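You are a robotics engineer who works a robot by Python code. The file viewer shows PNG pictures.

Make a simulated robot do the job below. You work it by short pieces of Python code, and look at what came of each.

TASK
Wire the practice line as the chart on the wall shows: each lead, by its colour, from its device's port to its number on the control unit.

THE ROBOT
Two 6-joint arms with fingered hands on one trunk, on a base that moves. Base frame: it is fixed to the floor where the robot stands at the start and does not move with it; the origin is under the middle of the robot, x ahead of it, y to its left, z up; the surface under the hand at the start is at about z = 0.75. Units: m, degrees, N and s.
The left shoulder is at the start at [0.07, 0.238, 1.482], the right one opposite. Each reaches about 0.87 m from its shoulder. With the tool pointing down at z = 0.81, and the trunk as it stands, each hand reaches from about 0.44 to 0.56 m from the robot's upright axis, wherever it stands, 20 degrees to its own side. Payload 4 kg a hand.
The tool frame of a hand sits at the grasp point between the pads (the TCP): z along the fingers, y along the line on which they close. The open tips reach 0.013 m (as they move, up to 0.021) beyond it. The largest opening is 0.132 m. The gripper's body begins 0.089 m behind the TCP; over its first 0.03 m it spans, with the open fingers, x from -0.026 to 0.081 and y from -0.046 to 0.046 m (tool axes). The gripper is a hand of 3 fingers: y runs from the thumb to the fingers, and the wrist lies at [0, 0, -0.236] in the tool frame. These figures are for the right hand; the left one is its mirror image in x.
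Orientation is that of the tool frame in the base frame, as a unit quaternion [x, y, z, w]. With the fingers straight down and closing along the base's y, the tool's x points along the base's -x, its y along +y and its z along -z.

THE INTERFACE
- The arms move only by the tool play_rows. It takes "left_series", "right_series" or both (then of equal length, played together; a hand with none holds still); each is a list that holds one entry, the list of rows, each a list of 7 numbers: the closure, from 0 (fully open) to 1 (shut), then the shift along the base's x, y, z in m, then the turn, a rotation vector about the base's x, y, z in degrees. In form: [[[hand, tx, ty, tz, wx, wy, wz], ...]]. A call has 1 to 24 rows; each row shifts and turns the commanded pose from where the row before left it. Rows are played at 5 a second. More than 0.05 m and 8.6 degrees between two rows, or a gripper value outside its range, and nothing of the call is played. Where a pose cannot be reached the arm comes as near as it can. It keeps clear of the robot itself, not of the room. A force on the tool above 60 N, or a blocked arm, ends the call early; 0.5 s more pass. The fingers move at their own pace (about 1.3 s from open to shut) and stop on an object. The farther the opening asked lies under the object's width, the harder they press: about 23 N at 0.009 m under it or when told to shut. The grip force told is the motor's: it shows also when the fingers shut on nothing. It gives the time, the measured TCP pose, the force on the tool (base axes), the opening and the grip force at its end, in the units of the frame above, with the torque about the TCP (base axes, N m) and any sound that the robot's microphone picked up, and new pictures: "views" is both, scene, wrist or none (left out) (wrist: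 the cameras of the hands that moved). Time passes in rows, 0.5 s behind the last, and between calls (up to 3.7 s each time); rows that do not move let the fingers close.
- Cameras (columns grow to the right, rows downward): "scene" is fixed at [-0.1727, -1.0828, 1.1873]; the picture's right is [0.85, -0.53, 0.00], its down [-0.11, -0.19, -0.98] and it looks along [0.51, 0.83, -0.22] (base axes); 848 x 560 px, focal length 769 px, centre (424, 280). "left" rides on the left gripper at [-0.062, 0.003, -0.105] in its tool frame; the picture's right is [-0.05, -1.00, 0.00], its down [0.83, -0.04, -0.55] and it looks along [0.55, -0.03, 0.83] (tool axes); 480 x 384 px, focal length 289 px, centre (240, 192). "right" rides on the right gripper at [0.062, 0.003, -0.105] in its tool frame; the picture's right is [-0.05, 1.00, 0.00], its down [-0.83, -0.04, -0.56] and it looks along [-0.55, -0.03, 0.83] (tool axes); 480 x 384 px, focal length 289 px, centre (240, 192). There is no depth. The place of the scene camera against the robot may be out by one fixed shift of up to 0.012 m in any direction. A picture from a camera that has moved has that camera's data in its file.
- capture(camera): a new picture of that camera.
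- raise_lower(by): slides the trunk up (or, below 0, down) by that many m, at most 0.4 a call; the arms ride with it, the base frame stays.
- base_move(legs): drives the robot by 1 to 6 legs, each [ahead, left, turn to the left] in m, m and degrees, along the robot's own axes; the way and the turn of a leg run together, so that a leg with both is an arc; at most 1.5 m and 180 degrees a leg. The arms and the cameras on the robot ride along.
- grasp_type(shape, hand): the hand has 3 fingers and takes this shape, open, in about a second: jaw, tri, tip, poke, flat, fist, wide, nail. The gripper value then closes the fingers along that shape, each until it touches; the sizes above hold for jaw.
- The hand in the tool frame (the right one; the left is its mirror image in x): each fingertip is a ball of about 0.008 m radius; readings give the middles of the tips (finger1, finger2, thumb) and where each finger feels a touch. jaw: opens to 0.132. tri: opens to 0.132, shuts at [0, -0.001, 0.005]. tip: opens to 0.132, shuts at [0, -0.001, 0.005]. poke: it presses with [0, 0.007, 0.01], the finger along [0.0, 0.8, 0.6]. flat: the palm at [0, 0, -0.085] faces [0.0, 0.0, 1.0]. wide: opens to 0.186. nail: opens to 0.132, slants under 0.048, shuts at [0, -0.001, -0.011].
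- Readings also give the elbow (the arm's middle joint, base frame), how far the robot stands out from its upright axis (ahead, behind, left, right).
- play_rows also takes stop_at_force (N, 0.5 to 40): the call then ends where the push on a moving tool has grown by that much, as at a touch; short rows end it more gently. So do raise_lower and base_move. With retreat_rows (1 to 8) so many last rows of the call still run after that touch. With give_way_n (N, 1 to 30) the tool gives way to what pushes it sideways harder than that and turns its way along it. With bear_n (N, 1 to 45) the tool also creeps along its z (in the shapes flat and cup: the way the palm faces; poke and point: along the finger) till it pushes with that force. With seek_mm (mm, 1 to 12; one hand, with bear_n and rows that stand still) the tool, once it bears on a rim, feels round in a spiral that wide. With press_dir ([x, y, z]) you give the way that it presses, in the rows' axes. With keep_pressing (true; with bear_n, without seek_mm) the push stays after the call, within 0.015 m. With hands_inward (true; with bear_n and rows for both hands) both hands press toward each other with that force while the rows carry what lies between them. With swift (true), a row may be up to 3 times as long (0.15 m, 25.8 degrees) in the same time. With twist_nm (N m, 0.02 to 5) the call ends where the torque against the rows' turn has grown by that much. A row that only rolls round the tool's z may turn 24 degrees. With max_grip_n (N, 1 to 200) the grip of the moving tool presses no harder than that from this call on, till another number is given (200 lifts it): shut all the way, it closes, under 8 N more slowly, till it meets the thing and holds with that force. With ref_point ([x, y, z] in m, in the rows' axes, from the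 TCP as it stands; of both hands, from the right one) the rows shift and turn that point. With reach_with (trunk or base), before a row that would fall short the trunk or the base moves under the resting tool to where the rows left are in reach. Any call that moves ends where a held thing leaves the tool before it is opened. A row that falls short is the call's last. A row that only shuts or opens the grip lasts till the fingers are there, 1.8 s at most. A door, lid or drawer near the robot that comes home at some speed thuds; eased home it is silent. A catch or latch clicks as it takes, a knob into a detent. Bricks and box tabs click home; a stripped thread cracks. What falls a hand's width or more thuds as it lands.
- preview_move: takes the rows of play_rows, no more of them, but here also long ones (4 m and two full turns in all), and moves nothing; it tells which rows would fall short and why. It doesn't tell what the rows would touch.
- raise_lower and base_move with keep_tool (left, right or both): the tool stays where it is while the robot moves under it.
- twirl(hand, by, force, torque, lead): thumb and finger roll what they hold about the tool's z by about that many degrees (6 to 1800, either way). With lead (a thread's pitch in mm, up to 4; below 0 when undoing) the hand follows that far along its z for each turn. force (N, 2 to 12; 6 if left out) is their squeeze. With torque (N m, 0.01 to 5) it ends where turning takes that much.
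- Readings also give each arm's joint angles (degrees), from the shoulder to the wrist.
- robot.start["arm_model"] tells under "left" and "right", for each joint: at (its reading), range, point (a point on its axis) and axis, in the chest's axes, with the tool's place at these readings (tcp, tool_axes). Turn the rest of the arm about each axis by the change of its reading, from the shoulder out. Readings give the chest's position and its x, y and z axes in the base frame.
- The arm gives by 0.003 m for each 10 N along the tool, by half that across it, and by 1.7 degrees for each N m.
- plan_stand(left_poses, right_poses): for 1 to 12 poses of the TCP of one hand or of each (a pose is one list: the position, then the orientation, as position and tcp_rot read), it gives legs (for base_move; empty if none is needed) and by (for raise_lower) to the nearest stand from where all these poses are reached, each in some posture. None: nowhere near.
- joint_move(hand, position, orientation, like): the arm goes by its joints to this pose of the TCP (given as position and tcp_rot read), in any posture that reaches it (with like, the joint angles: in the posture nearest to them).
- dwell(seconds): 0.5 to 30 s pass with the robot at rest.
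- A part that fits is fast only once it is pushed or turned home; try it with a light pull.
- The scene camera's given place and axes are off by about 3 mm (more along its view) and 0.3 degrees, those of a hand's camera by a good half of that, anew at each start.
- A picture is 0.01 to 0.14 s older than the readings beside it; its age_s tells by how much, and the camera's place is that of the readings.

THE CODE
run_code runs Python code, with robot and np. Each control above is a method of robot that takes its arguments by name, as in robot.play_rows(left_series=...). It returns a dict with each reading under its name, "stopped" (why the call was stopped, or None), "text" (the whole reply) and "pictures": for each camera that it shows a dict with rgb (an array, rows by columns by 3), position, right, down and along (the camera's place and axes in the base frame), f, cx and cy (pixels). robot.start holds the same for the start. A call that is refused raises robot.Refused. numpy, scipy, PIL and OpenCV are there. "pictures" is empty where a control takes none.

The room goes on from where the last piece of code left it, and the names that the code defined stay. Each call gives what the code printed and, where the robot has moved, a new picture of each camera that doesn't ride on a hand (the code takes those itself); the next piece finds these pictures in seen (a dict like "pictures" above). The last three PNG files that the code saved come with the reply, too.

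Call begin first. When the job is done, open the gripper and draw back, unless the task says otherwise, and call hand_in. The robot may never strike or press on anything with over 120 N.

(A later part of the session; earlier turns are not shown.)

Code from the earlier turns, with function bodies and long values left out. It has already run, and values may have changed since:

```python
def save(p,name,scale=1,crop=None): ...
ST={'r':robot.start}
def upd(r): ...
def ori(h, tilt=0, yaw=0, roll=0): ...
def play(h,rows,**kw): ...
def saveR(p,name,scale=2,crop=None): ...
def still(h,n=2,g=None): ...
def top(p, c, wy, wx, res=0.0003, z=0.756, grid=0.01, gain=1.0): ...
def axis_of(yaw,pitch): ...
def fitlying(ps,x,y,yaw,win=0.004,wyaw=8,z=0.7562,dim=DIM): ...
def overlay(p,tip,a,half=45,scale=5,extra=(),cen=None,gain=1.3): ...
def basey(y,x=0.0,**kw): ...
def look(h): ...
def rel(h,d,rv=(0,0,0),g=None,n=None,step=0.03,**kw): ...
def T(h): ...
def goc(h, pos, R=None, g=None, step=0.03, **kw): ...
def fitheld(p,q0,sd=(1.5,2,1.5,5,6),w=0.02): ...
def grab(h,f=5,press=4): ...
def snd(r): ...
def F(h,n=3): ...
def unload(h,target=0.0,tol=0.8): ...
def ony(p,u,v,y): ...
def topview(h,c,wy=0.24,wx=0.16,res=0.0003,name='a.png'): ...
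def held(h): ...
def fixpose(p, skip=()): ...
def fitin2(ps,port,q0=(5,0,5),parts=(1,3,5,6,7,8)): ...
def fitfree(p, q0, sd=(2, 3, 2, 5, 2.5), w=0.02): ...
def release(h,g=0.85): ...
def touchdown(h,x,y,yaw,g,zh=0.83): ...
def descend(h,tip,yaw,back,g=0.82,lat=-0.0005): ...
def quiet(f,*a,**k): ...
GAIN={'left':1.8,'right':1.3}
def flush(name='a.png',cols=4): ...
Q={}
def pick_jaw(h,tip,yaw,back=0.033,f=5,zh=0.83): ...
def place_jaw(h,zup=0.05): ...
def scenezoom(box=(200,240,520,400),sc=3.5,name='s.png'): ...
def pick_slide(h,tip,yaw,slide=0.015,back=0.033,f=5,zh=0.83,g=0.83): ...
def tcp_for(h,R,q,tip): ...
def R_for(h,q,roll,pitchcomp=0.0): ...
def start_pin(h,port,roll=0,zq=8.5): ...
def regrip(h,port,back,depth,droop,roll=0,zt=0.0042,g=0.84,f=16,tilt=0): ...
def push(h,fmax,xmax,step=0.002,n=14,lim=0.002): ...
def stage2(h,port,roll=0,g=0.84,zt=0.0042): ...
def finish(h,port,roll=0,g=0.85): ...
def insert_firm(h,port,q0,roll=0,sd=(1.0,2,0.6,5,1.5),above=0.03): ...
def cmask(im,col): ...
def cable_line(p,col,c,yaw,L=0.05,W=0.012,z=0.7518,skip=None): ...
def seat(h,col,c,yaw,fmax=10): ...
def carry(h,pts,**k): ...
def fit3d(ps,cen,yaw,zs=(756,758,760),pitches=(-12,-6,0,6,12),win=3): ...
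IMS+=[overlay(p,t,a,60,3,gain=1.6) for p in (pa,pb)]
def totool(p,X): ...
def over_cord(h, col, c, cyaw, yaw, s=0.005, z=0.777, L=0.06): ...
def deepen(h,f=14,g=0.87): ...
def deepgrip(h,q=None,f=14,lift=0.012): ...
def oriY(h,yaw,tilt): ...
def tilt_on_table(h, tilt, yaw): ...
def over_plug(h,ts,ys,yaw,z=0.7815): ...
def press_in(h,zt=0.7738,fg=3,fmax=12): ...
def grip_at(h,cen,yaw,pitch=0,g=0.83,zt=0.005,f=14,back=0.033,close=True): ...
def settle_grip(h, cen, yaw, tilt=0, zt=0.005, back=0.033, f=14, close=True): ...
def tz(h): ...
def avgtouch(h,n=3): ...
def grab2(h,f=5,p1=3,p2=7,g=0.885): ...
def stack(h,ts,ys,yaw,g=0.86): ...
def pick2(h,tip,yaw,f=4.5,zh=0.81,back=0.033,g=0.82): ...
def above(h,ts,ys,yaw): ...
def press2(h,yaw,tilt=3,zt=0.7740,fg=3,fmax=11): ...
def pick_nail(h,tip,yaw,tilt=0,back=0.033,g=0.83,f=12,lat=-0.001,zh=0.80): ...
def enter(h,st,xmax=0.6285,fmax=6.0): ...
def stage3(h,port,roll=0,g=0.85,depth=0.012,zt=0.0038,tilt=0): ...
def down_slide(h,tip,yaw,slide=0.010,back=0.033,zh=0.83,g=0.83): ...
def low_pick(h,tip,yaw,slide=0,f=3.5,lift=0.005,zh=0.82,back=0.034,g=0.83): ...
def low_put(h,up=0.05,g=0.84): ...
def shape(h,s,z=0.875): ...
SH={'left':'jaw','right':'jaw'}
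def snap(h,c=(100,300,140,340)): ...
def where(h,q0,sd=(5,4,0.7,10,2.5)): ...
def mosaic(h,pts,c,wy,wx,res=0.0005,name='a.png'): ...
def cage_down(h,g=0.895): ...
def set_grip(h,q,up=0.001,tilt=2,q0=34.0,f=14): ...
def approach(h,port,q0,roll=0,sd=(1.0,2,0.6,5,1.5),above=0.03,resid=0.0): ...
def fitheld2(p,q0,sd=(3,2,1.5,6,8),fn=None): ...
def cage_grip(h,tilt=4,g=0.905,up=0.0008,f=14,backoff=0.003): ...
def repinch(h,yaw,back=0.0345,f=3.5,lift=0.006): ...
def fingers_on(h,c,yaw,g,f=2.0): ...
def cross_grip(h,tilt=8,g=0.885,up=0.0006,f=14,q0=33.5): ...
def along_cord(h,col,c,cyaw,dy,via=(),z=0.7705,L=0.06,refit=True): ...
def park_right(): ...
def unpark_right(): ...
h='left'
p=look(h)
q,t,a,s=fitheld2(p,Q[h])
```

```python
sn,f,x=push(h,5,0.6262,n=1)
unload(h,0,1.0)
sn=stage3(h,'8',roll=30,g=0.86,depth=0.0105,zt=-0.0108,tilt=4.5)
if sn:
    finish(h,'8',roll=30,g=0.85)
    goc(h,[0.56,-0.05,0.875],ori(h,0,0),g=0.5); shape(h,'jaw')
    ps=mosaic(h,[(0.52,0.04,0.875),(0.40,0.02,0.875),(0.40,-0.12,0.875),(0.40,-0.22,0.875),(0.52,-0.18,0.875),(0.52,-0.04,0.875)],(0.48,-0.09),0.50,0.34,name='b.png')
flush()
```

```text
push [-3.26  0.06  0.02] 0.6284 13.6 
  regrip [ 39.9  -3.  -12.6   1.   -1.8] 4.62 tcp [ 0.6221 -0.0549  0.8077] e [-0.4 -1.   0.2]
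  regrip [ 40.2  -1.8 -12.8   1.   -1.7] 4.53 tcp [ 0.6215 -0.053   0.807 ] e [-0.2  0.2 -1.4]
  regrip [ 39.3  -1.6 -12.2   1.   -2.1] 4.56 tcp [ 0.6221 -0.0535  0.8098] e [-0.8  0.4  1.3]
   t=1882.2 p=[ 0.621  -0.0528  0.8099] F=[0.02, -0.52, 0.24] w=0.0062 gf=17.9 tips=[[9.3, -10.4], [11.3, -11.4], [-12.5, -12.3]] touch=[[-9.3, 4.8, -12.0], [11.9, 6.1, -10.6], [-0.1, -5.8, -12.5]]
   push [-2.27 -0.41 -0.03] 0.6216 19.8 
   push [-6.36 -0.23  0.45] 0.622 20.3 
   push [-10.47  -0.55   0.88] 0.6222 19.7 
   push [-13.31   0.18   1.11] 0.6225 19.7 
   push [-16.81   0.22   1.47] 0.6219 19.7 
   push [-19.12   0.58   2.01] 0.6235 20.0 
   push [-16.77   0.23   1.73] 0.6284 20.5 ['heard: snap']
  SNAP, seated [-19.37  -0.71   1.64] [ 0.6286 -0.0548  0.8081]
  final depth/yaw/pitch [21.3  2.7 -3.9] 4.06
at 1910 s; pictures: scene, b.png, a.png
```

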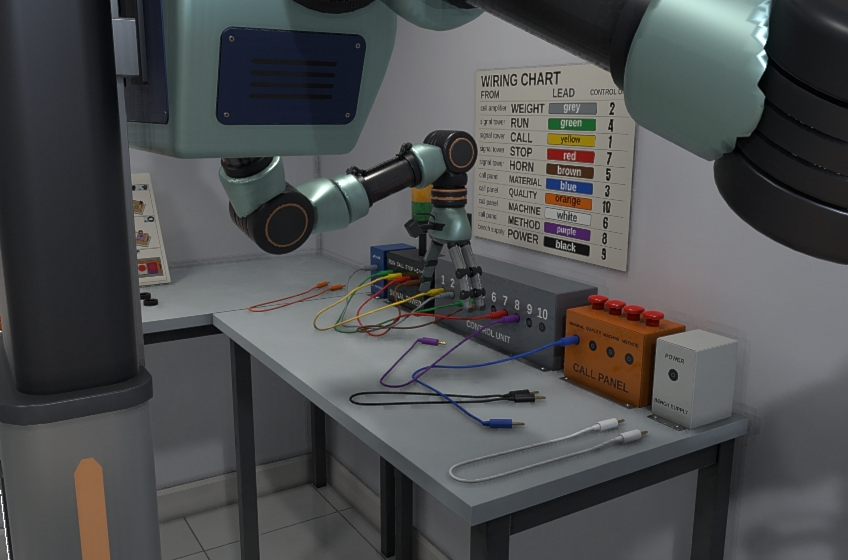

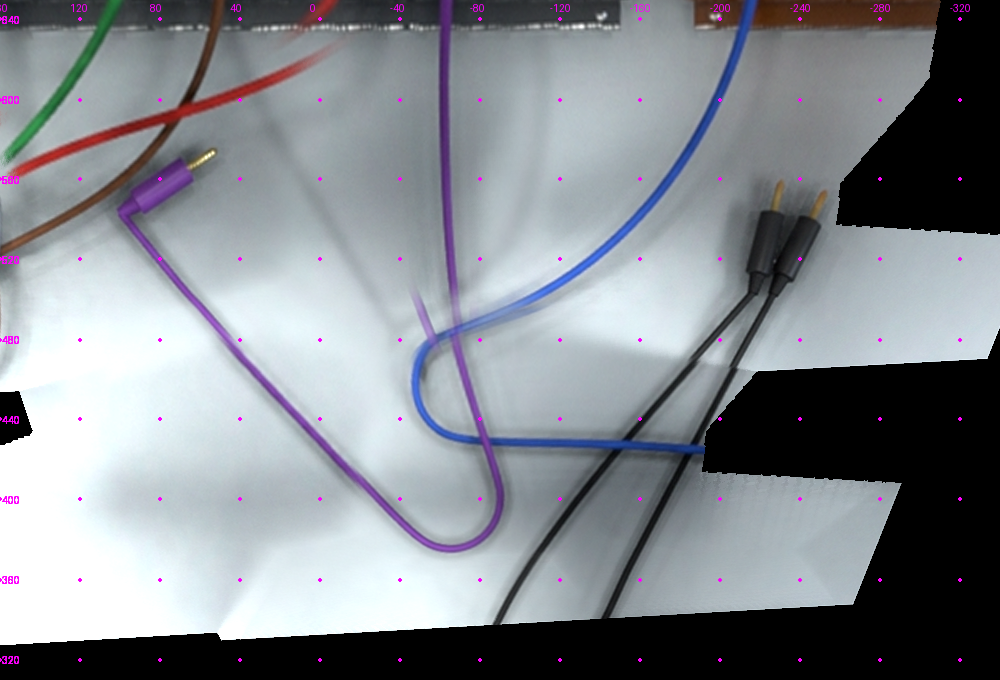

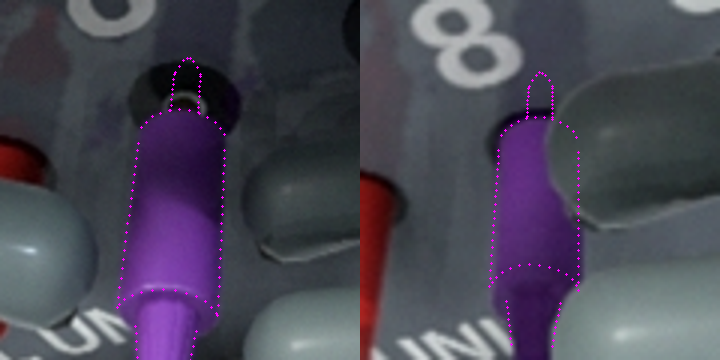

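```python
basey(-0.47)
goc(h,[0.47,-0.21,0.82],ori(h,0,-27),g=0.5); still(h,2); p=look(h)
cl=cable_line(p,'black',(0.468,-0.207),-27,L=0.022,W=0.008,z=0.7522); print(cl); save(top(p,(0.49,-0.23),0.2,0.14,0.0002,gain=1.6,grid=0.02),'b.png')
```

```text
base [0.001, -0.4706, -0.1] None
(array([ 0.4674, -0.2082,  0.7522]), np.float64(-28.06817249004199), 73, (np.float64(-0.0218), np.float64(0.021400000000000002)))
at 1914 s; pictures: scene, b.png
```

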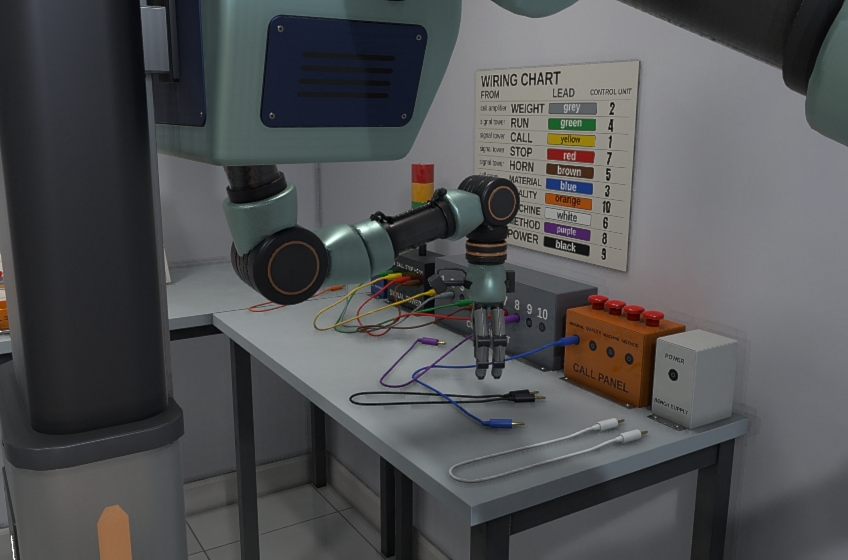

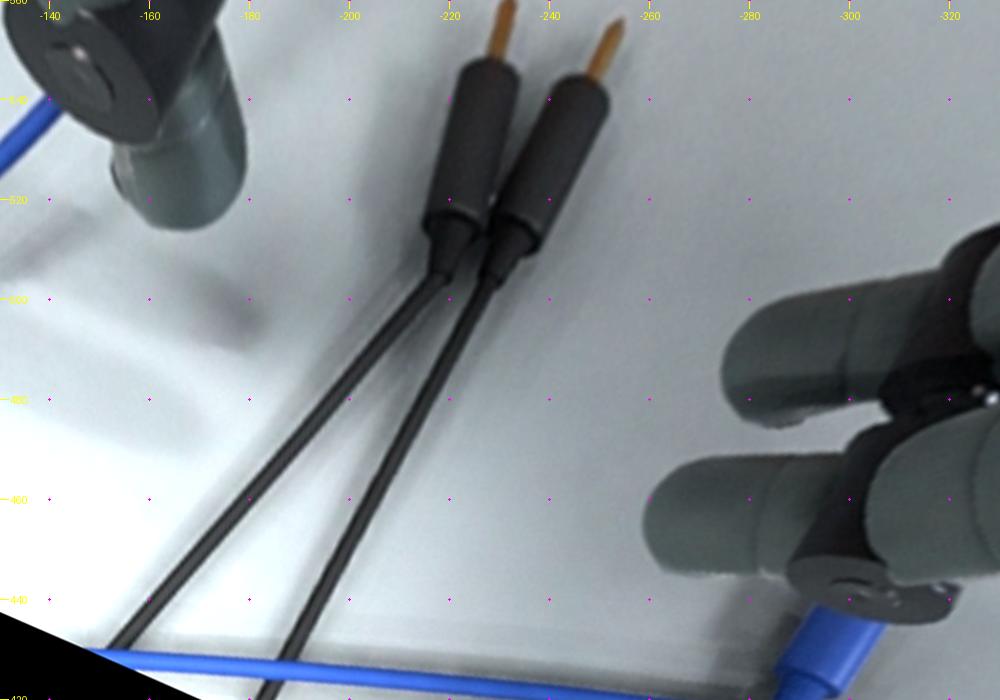

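```python
def fingers_on(h,c,yaw,g,f=2.0,roll=0):
    R=ori(h,0,yaw,roll); play(h,[[g,0,0,0,0,0,0]]*3); tp=np.mean([np.array(still(h,1)[h+'_fingertips'])[:2].mean(0) for i in range(2)],0); tp[0]=0; tp[1]+=0.001
    P=np.array([c[0],c[1],0.7625])-R.apply(tp)
    goc(h,P+[0,0,0.025],R); still(h,1); goc(h,P+[0,0,0.008],R,step=0.006,stop_at_force=2); still(h,1); goc(h,P+[0,0,0.005],R,n=1)
    quiet(rel,h,[0,0,-0.012],n=12,stop_at_force=f); return snap(h,(60,340,100,380)),R
p,R=fingers_on(h,cl[0],cl[1],0.7,roll=9); print(p['tcp'])
for i in range(2):
    r=rel(h,[0.002,-0.027,0],step=0.005,bear_n=2.0,press_dir=[0,0,-1]); p=snap(h,(30,384,63,417)); print(p['tcp'],T(h))
rel(h,[0,0,0.04],n=4); still(h,2); goc(h,[0.50,-0.25,0.86],ori(h,0,0),g=0.1); still(h,2)
p=topview(h,(0.52,-0.25),0.24,0.18,0.0003,'b.png'); flush()
```

```text
[ 0.4805 -0.1836  0.7693]
[ 0.4826 -0.2106  0.7697] t=1923.5 p=[ 0.4823 -0.2094  0.7697] F=[-0.2, 1.0, 2.6] w=0.0395 gf=0.0 tips=[[27.1, 4.9], [28.1, 4.8], [-29.7, 3.6]] touch=None
[ 0.4838 -0.2374  0.7697] t=1925.3 p=[ 0.4836 -0.237   0.7692] F=[-0.8, 0.7, 2.7] w=0.0397 gf=0.1 tips=[[27.5, 4.8], [26.9, 4.6], [-29.7, 3.6]] touch=None
at 1930 s; pictures: scene, b.png, a.png
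```

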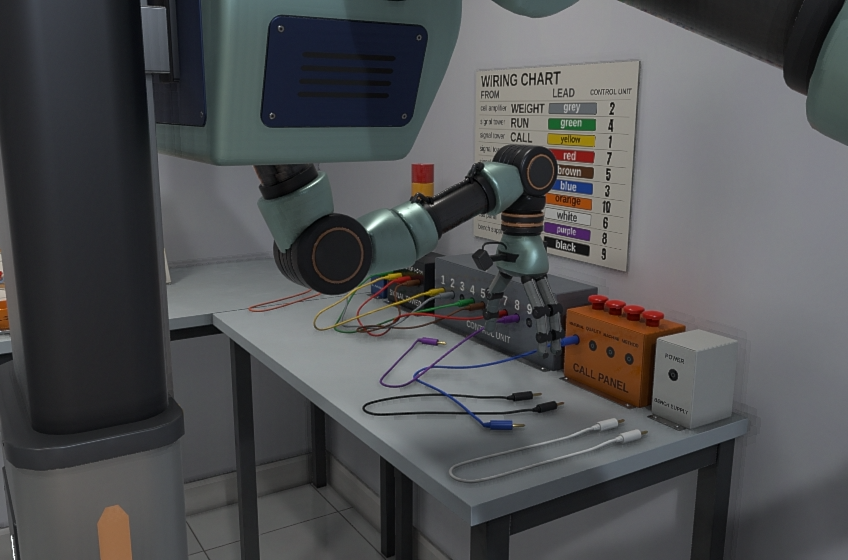

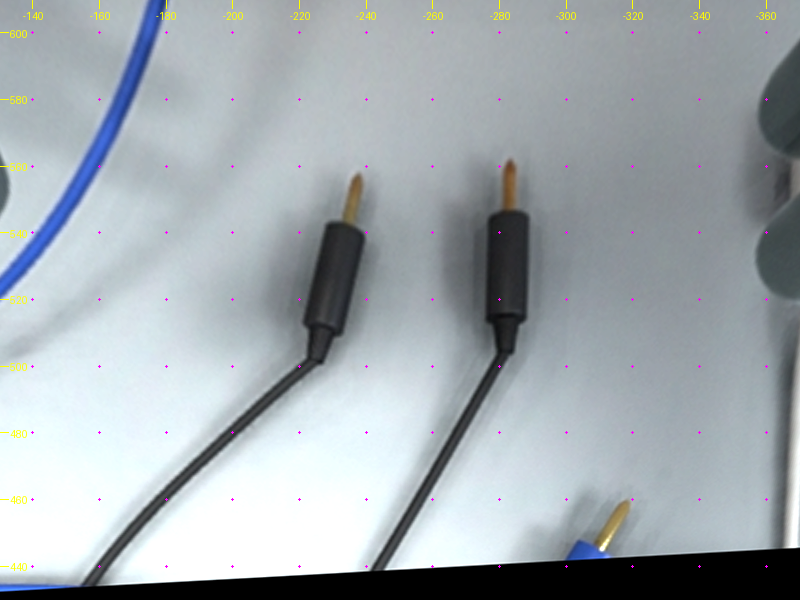

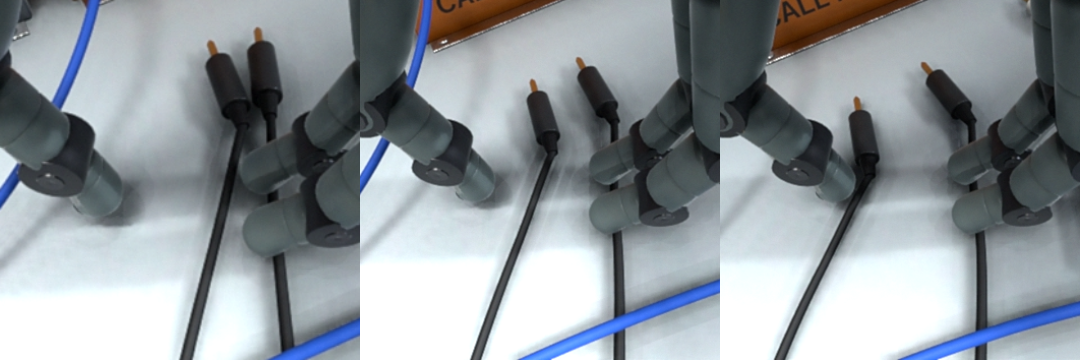

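```python
try:
    goc(h,[0.525,-0.23,0.85],ori(h,0,-13),g=0.78); still(h,2)
    low_pick(h,(0.558,-0.2375,0.756),-13,zh=0.815,lift=0.004,g=0.84,back=0.0345)
    carry(h,[(0.538,-0.211,0.768,-14)],step=0.005); low_put(h,up=0.05)
    play(h,[[0.55,0,0,0,0,0,0]]*3); still(h,3); p=topview(h,(0.54,-0.235),0.18,0.12,0.0002,'b.png')
    tip,yaw,s=fitlying([p],0.571,-0.217,-14,win=0.006); print(tip,yaw,s); t2,y2,s2=fitlying([p],0.562,-0.283,0,win=0.008); print(t2,y2,s2)
finally: flush()
```

```text
hover fit [ 0.5581 -0.239   0.7562] -13.4 5.05
fit [ 0.5577 -0.2377  0.7562] -13.2 4.63 corr [0.3 1.8]
held True [33.8 -1.9  8.8 -0.6 -0. ] 4.76 [8.4, 8.0, 6.8] 0.0058 [ 0.5236 -0.233   0.7684]
[ 0.5755 -0.2186  0.7562] -20.303695881264275 5.1637349128723145
[ 0.5621 -0.2804  0.7562] -1.6411986668156775 3.7208659648895264
at 1950 s; pictures: scene, b.png, a.png
```

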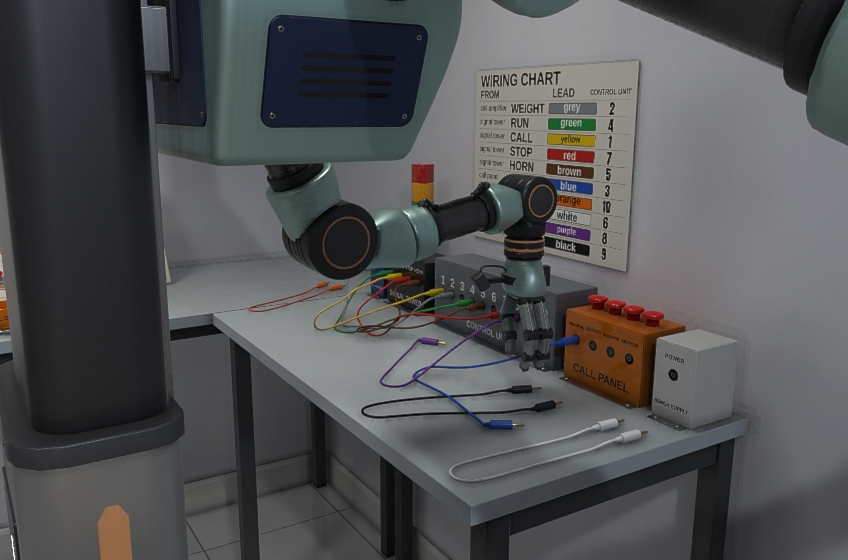

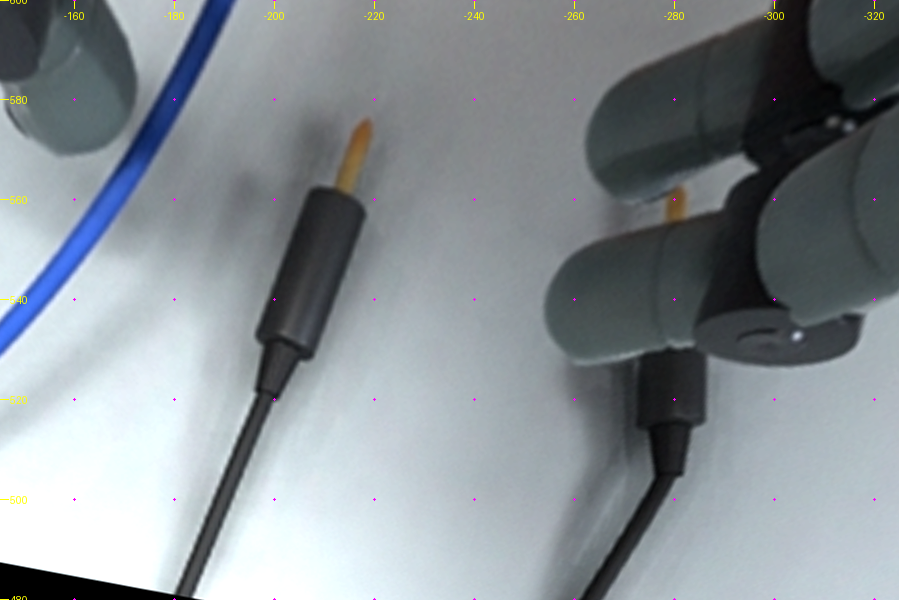

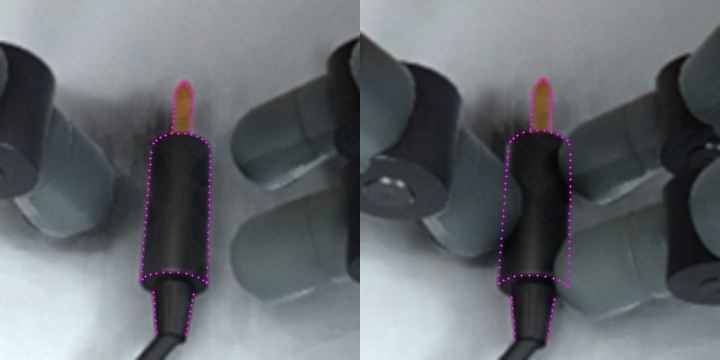

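```python
def pick_nail2(h,tip,yaw,tilt=2.5,back=0.0345,g=0.84,f=14,lat=None,off=(0,0),zlow=0.764):
    lat=(-0.001 if h=='left' else 0.001) if lat is None else lat
    tip=np.array(tip,float); R=ori(h,tilt,yaw); c=tip-axis_of(yaw,0)*back-R.apply([0,lat,-0.009])
    goc(h,[c[0]+off[0],c[1]+off[1],0.85],R,g=g,step=0.03); still(h,2)
    for P in ([c[0]+off[0],c[1]+off[1],zlow],[c[0],c[1],zlow]):
        r=goc(h,P,R,step=0.008,stop_at_force=2.5)
        if r['stopped']: raise RuntimeError('touch on the way down '+T(h))
    still(h,1); p=look(h); tip,yaw,s=fitlying([p],tip[0],tip[1],yaw,win=0.004,wyaw=4); print('  fit',tip,round(yaw,1),round(s,2))
    IMS.append(overlay(p,tip,axis_of(yaw,0),130,2.4,gain=GAIN[h]))
    if s<3: raise RuntimeError('plug not seen')
    R=ori(h,tilt,yaw); c=tip-axis_of(yaw,0)*back-R.apply([0,lat,-0.009])
    goc(h,[c[0],c[1],0.7615],R,n=1); r=goc(h,[c[0],c[1],0.7525],R,step=0.004,stop_at_force=2.5)
    if not r['stopped']: r=quiet(rel,h,[0,0,-0.010],n=10,stop_at_force=2.0)
    p=look(h); print('  down',p['tcp'],T(h))
    if p['tcp'][2]>0.7497: snap(h,(0,384,48,432)); raise RuntimeError('high touch')
    quiet(grab,h,f,3)
    rel(h,[0,0,0.012],n=3); still(h,1)
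    p=look(h); q,t,a,s=fitheld(p,[back*1000,lat*2500,-10,0,-1],sd=(1.5,2,1.0,5,2.5)); Q[h]=q
    IMS.append(overlay(p,t,a,85,2.4,gain=GAIN[h])); print('held',held(h),np.round(q,1),round(s,2),avgtouch(h,2))
    if not held(h): raise RuntimeError('not picked')
    return q
shape(h,'nail'); play(h,[[0.84,0,0,0,0,0,0]]*5)
try: q=pick_nail2(h,tip,yaw,off=(-0.018,-0.035))
finally: flush()
```

```text
fit [ 0.5752 -0.219   0.7562] -20.5 4.48
  down [ 0.5438 -0.2088  0.7476] t=1966.4 p=[ 0.5437 -0.207   0.748 ] F=[0.8, 0.6, 0.0] w=0.022 gf=0.1 tips=[[20.0, -10.9], [18.5, -10.9], [-17.9, -12.2]] touch=None
held True [ 33.9  -2.2 -10.   -2.3  -1.6] 4.9 (array([-11.2, -11.4, -11.9]), np.float64(7.7))
at 1970 s; pictures: scene, a.png
```

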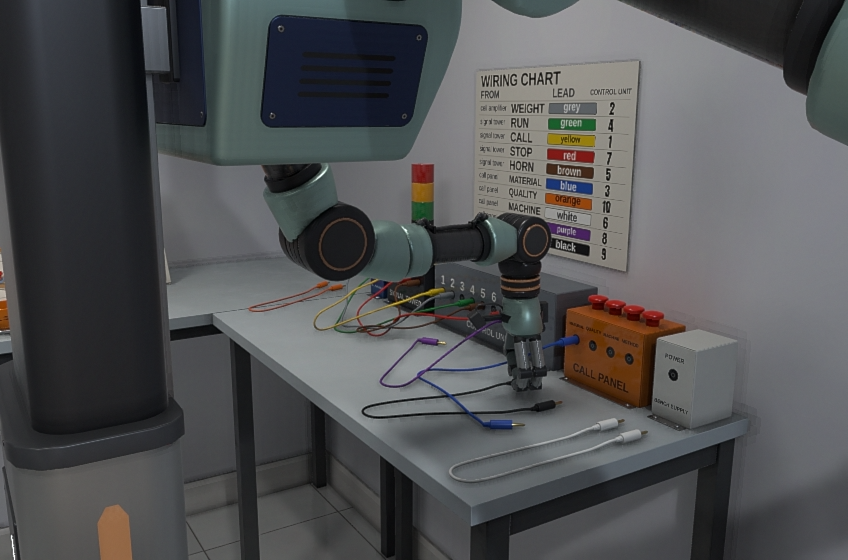

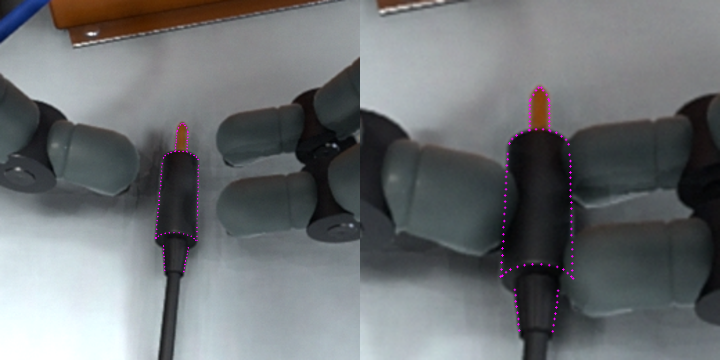

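```python
carry(h,[(0.53,-0.235,0.77,-20),(0.53,-0.235,0.82,-15),(0.54,-0.15,0.825,-5)],step=0.01)
goc(h,[0.58,-0.095,0.82],ori(h,2,0,28),step=0.008); still(h,1)
p=look(h); q,t,a,s=fitheld2(p,Q[h]); print(np.round(q,1),s,avgtouch(h,2))
if held(h) and q[4]<2.5:
    st=approach(h,'9',q,roll=30,above=0.008,resid=1.5); print(T(h)); saveR(st[0],'b.png',2)
flush()
```

```text
[ 33.6  -2.2 -10.1  -2.6  -0.8] 5.010970548549682 (array([-10.8, -10.9, -11.7]), np.float64(7.7))
  align [ 33.7  -2.2 -10.1  -2.5  -0.7] d [10.2 -0.9  2.2] ax [-0.9  0.8] 4.91 0.91
  align [ 33.6  -2.2 -10.2  -2.4  -0.7] d [1.1 0.  0.7] ax [-1.   0.8] 4.55 0.7
t=1983.9 p=[ 0.6137 -0.0874  0.81  ] F=[0.11, -0.18, -0.26] w=0.0077 gf=14.6 tips=[[12.1, -11.3], [10.7, -11.0], [-12.4, -12.5]] touch=[[-11.6, 5.8, -11.5], [11.0, 5.2, -11.1], [-0.6, -7.6, -12.1]]
at 1984 s; pictures: scene, b.png, a.png
```

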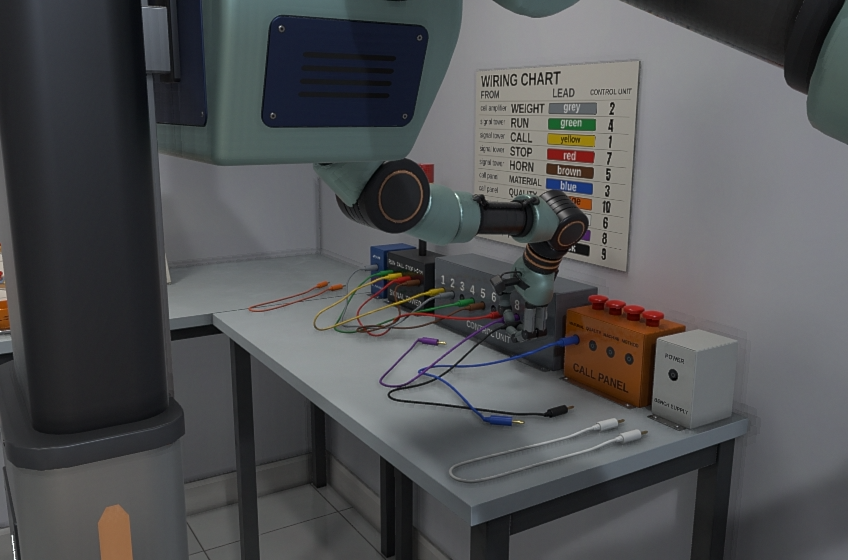

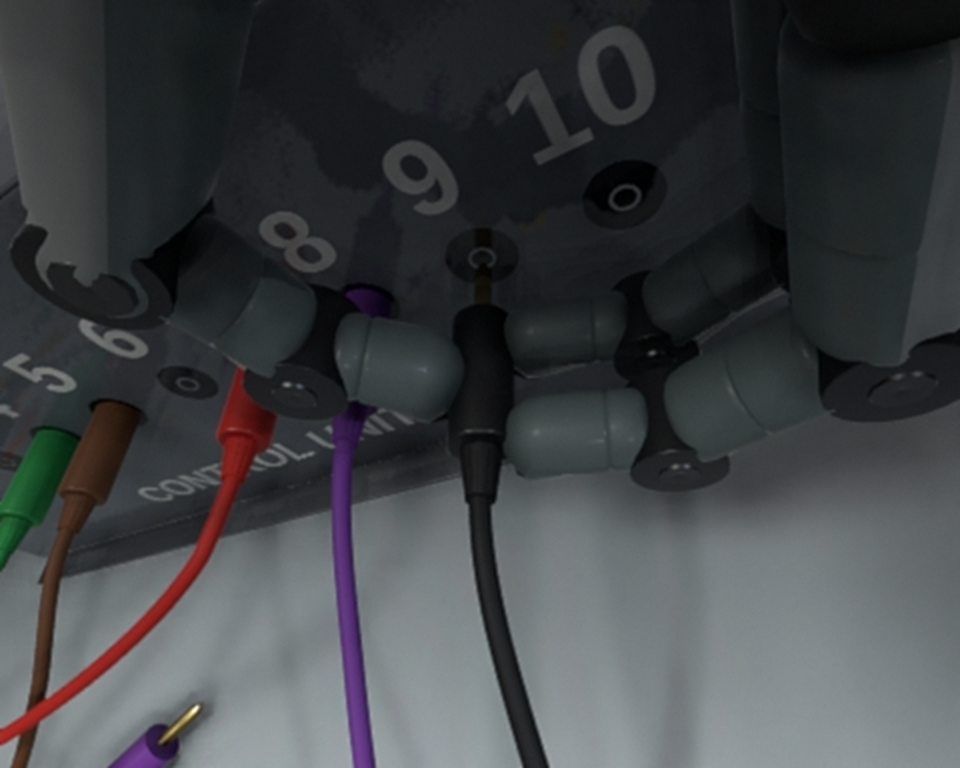

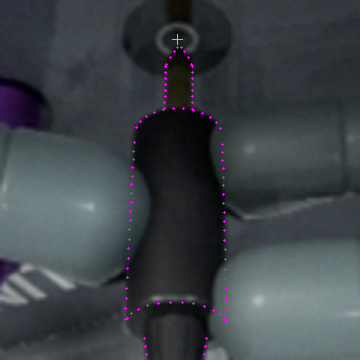

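```python
sn,dep=enter(h,st,xmax=0.6265,fmax=5.5); print(T(h),ST['r'][h+'_torque'])
if dep>0.0085:
    unload(h,0,1.0)
    sn=stage3(h,'9',roll=30,g=0.86,depth=min(dep,0.012),zt=-0.0108,tilt=3.5)
    if sn:
        finish(h,'9',roll=30,g=0.85)
        goc(h,[0.56,-0.09,0.875],ori(h,0,0),g=0.5); shape(h,'jaw')
        ps=mosaic(h,[(0.52,-0.03,0.875),(0.40,-0.03,0.875),(0.40,-0.16,0.875),(0.40,-0.29,0.875),(0.52,-0.29,0.875),(0.52,-0.16,0.875)],(0.48,-0.14),0.54,0.34,name='b.png')
flush()
```

```text
push [-0.12  0.18 -0.06] 0.6194 14.2 
   push [-0.96  0.01 -0.05] 0.6209 14.0 
   push [-2.61  0.24 -0.1 ] 0.6227 14.1 
   push [-4.18  0.1   0.57] 0.6241 14.1 
   push [-3.05  0.13 -0.31] 0.6264 13.9 
   push [-3.33  0.02  0.12] 0.6277 13.3 
  depth 12.5
  in hand [ 33.   -2.3 -10.6  -2.8  -1.2]
t=1991.0 p=[ 0.6277 -0.0876  0.8122] F=[-3.33, 0.02, 0.12] w=0.0071 gf=13.3 tips=[[11.6, -10.8], [10.7, -11.0], [-12.4, -12.5]] touch=[[-11.9, 5.8, -11.3], [10.6, 5.3, -11.1], [0.1, -7.4, -11.4]] [0.01, -0.05, -0.02]
  regrip [ 40.2  -0.5 -13.1   1.8  -1.9] 3.94 tcp [ 0.6212 -0.0847  0.8084] e [-0.2  1.5 -1.3]
  regrip [ 40.6  -2.2 -12.3   1.7  -2.1] 4.0 tcp [ 0.6213 -0.0875  0.8087] e [ 0.1 -0.2  0.4]
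   t=2001.7 p=[ 0.6208 -0.0869  0.8105] F=[-0.01, -0.29, 0.08] w=0.0059 gf=18.1 tips=[[9.3, -11.2], [10.6, -10.1], [-12.2, -13.2]] touch=[[-8.9, 3.8, -10.4], [11.4, 6.4, -10.8], [-0.5, -6.5, -11.8]]
   push [-3.88 -0.37  0.11] 0.6203 20.1 
   push [-7.1   0.21  0.92] 0.6205 19.7 
   push [-10.04   0.04   1.1 ] 0.6206 19.7 
   push [-11.87  -0.11   0.26] 0.624 20.2 
   push [-14.52  -0.04   0.96] 0.6241 20.1 
   push [-12.98   0.31   0.11] 0.6284 19.9 ['heard: snap']
  SNAP, seated [-16.66   0.31   0.69] [ 0.6278 -0.0863  0.8079]
  final depth/yaw/pitch [21.9  2.9 -3.8] 3.67
at 2028 s; pictures: scene, b.png, a.png
```

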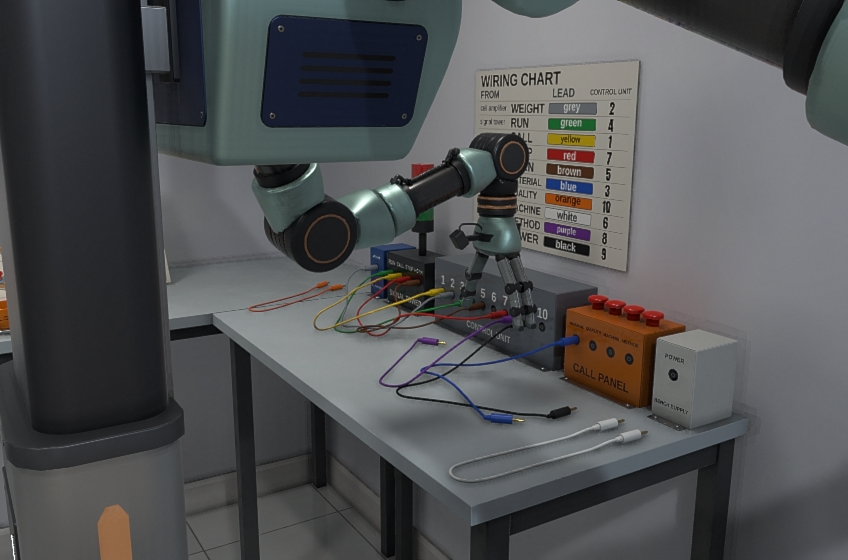

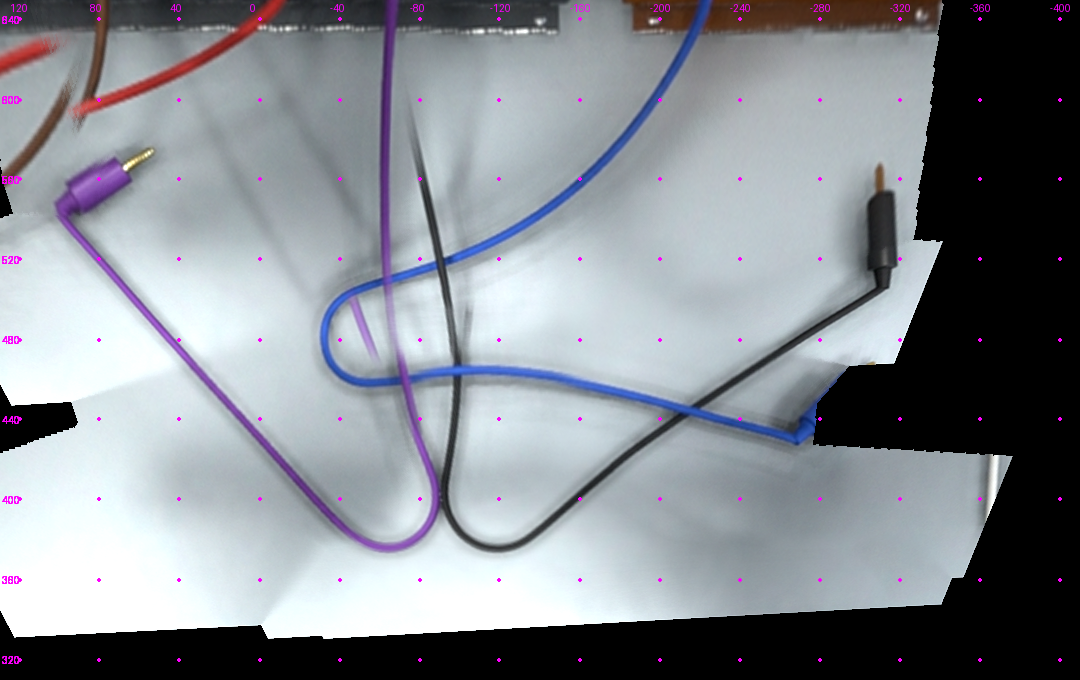

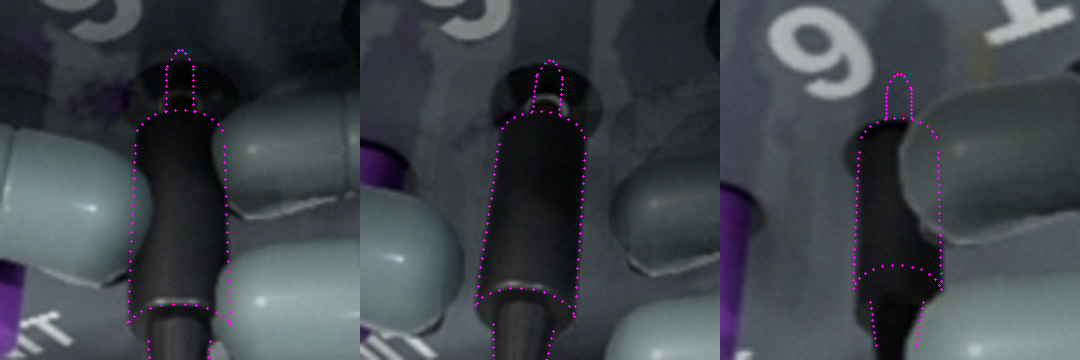

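```python
basey(-0.30)
goc(h,[0.48,0.05,0.83],ori(h,0,48),g=0.5); still(h,2); p=look(h)
cl=cable_line(p,'purple',(0.488,0.05),48,L=0.03,z=0.7522); print(cl)
p,R=fingers_on(h,cl[0],cl[1],0.8,roll=4); print(p['tcp'])
d=np.array([0.368,0.04,0])-cl[0]; d[2]=0; off=p['R'].apply([0,0.022,0]); off[2]=0
for i in range(3):
    p=look(h); off=p['R'].apply([0,0.022,0.012])
    r=rel(h,d/3,[0,0,9],step=0.006,bear_n=2.0,press_dir=[0,0,-1],ref_point=list(map(float,off))); p=snap(h,(30,384,63,417)); print(p['tcp'],T(h))
rel(h,[0,0,0.04],n=4); still(h,2); goc(h,[0.41,0.06,0.875],ori(h,0,0),g=0.1); still(h,4)
p=topview(h,(0.46,0.06),0.30,0.24,0.0003,'b.png'); flush()
```

```text
base [0.002, -0.2961, 0.2] None
(array([0.4875, 0.0505, 0.7522]), np.float64(41.64917111435382), 100, (np.float64(-0.029900000000000003), np.float64(0.029500000000000002)))
[0.4722 0.0666 0.7676]
[0.4313 0.0599 0.7672] t=2042.6 p=[0.4299 0.0607 0.7671] F=[0.8, 1.0, 2.0] w=0.0268 gf=0.1 tips=[[20.9, 4.9], [22.1, 5.0], [-23.1, 4.1]] touch=None
[0.3882 0.0535 0.7678] t=2044.6 p=[0.3881 0.0528 0.7695] F=[1.3, 0.2, 1.1] w=0.0259 gf=0.1 tips=[[21.6, 6.6], [21.7, 6.0], [-23.1, 4.1]] touch=None
[0.3473 0.0473 0.7663] t=2046.8 p=[0.3461 0.0471 0.7657] F=[1.3, 0.1, 1.4] w=0.0265 gf=0.1 tips=[[21.8, 6.0], [21.4, 5.3], [-23.1, 4.1]] touch=[None, [0.0115, 0.0204, 0.0151], None]
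at 2053 s; pictures: scene, b.png, a.png
```

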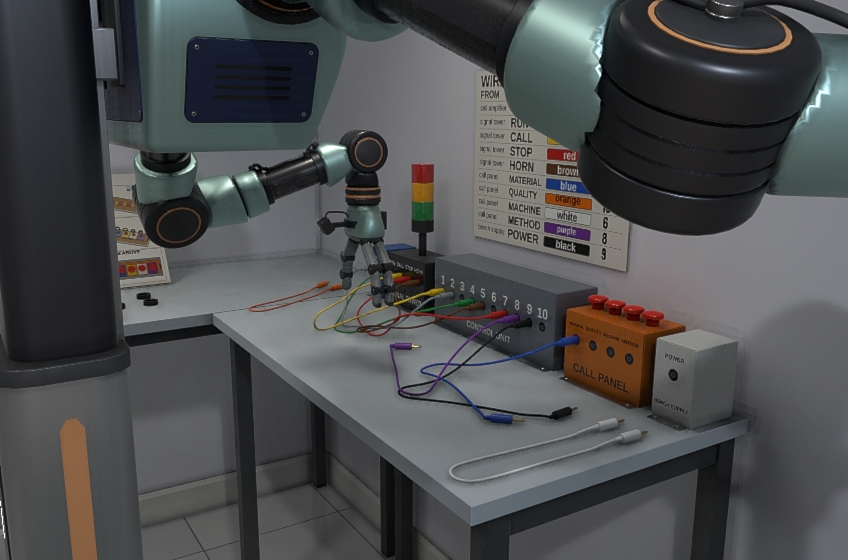

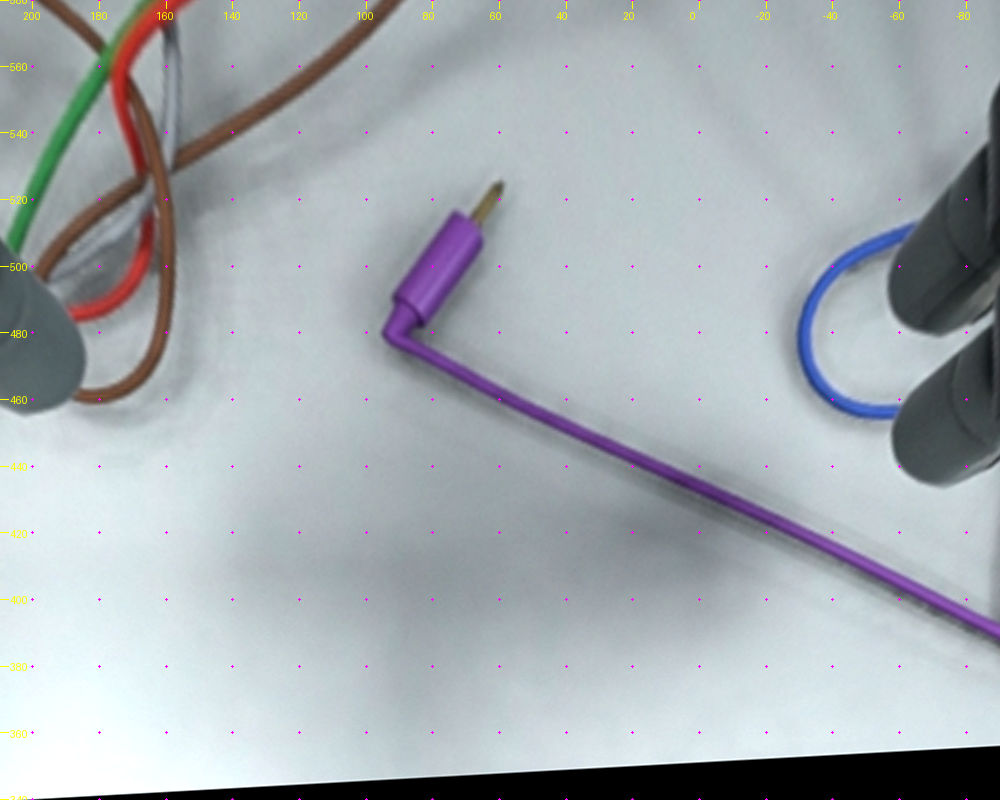

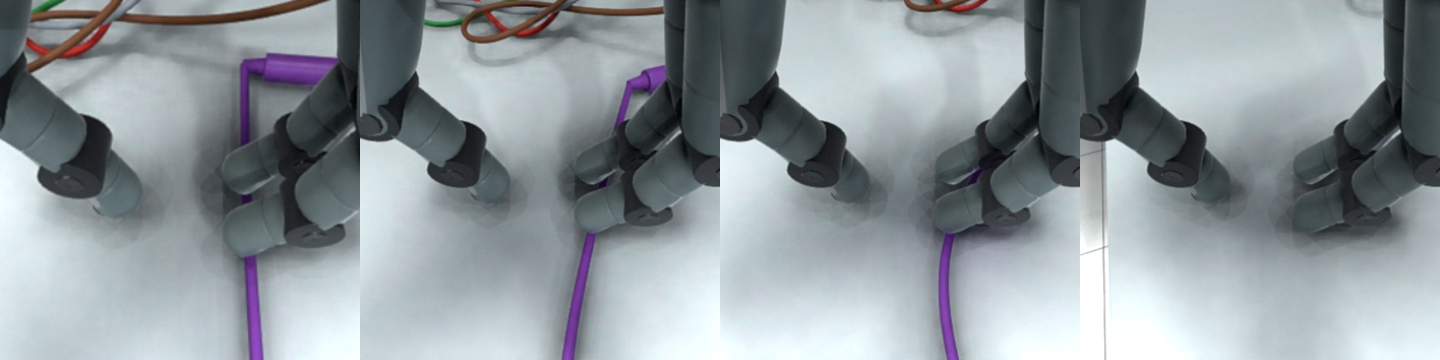

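```python
try:
    goc(h,[0.49,0.08,0.85],ori(h,0,-37),g=0.78); still(h,2)
    low_pick(h,(0.525,0.059,0.756),-37,slide=0.006,zh=0.82,lift=0.004,g=0.85,back=0.0335)
    carry(h,[(0.48,0.092,0.768,-15),(0.45,0.10,0.768,5),(0.415,0.095,0.768,18)],step=0.006); low_put(h,up=0.05)
    play(h,[[0.4,0,0,0,0,0,0]]*3); goc(h,[0.40,0.06,0.875],ori(h,0,0),g=0.1); still(h,6); p=topview(h,(0.45,0.05),0.30,0.24,0.0003,'b.png')
finally: flush()
```

```text
hover fit [0.5266 0.0587 0.7562] -36.0 4.65
fit [0.5258 0.0582 0.7562] -36.0 4.32 corr [1.3 1.3]
after slide [-1.   0.2  0. ] -0.1
held True [31.1 -1.6  9.1  1.4 -0.3] 4.12 [None, 7.0, 7.3] 0.0119 [0.4967 0.0777 0.7671]
at 2082 s; pictures: scene, b.png, a.png
```

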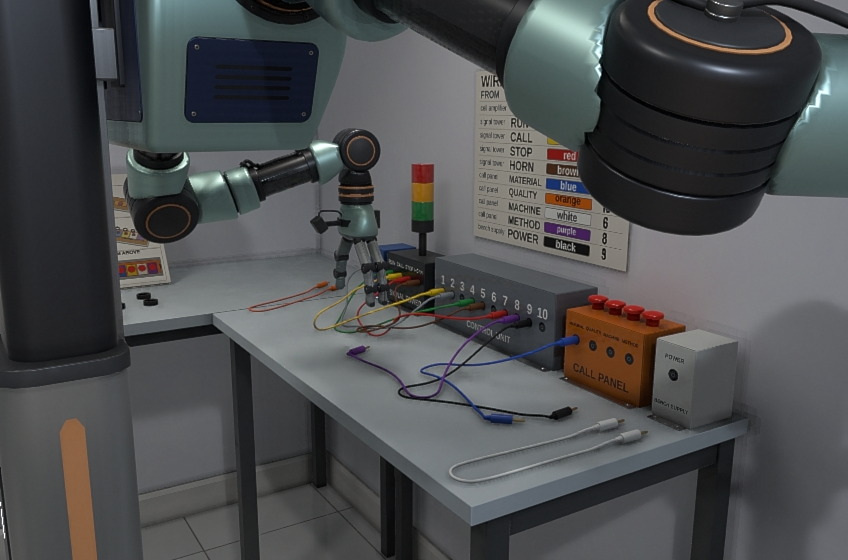

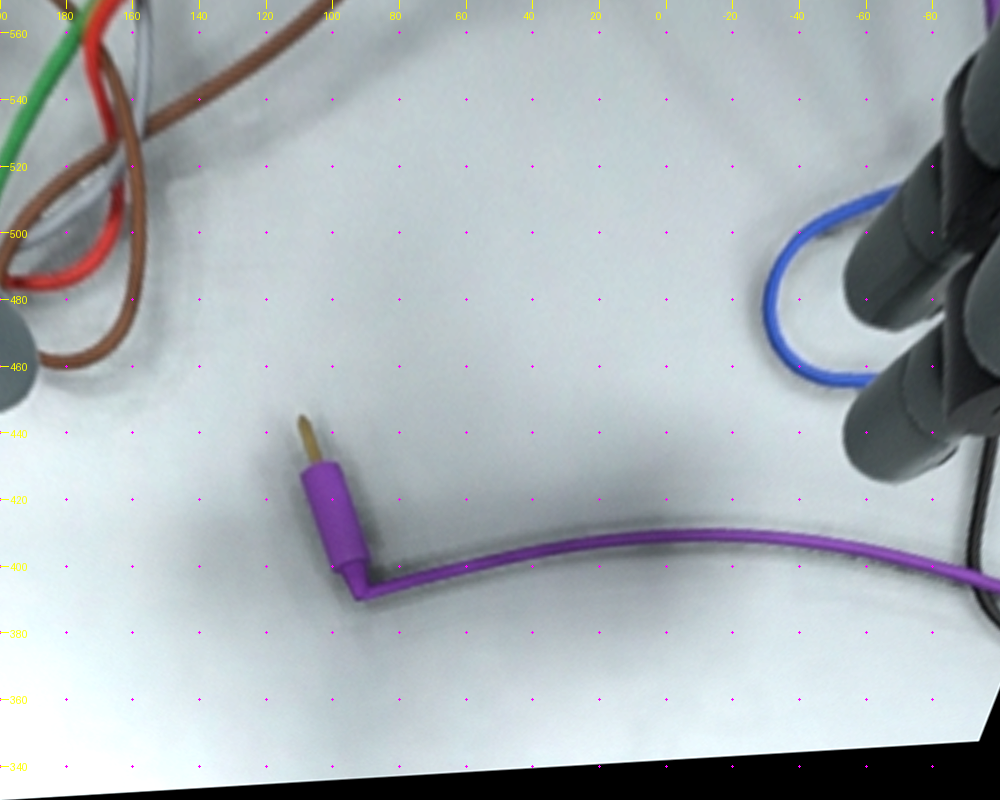

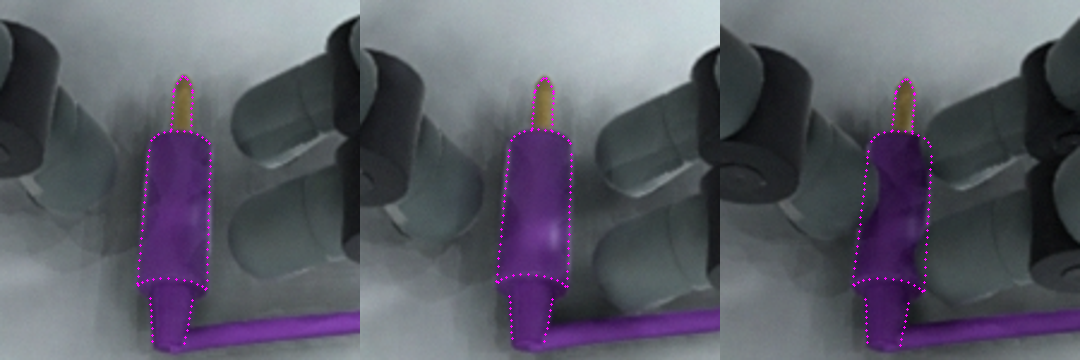

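```python
import inspect
h='left'
print(ST['r']['robot x, y, heading'], look(h)['tcp'], SH)
goc(h,[0.45,0.02,0.885],ori(h,0,0),g=0.1)
basey(-0.54)
ps=mosaic(h,[(0.44,-0.12,0.875),(0.44,-0.22,0.875),(0.44,-0.33,0.875),(0.52,-0.35,0.885),(0.52,-0.22,0.885)],(0.49,-0.22),0.52,0.34,name='a.png')
scenezoom((330,240,700,440),2.8)
```

```text
[0.0021, -0.2956, 0.2] [0.3999 0.0624 0.8755] {'left': 'jaw', 'right': 'jaw'}
base [-0.0006, -0.542, 0.1] None
at 2094 s; pictures: scene, a.png, s.png
```

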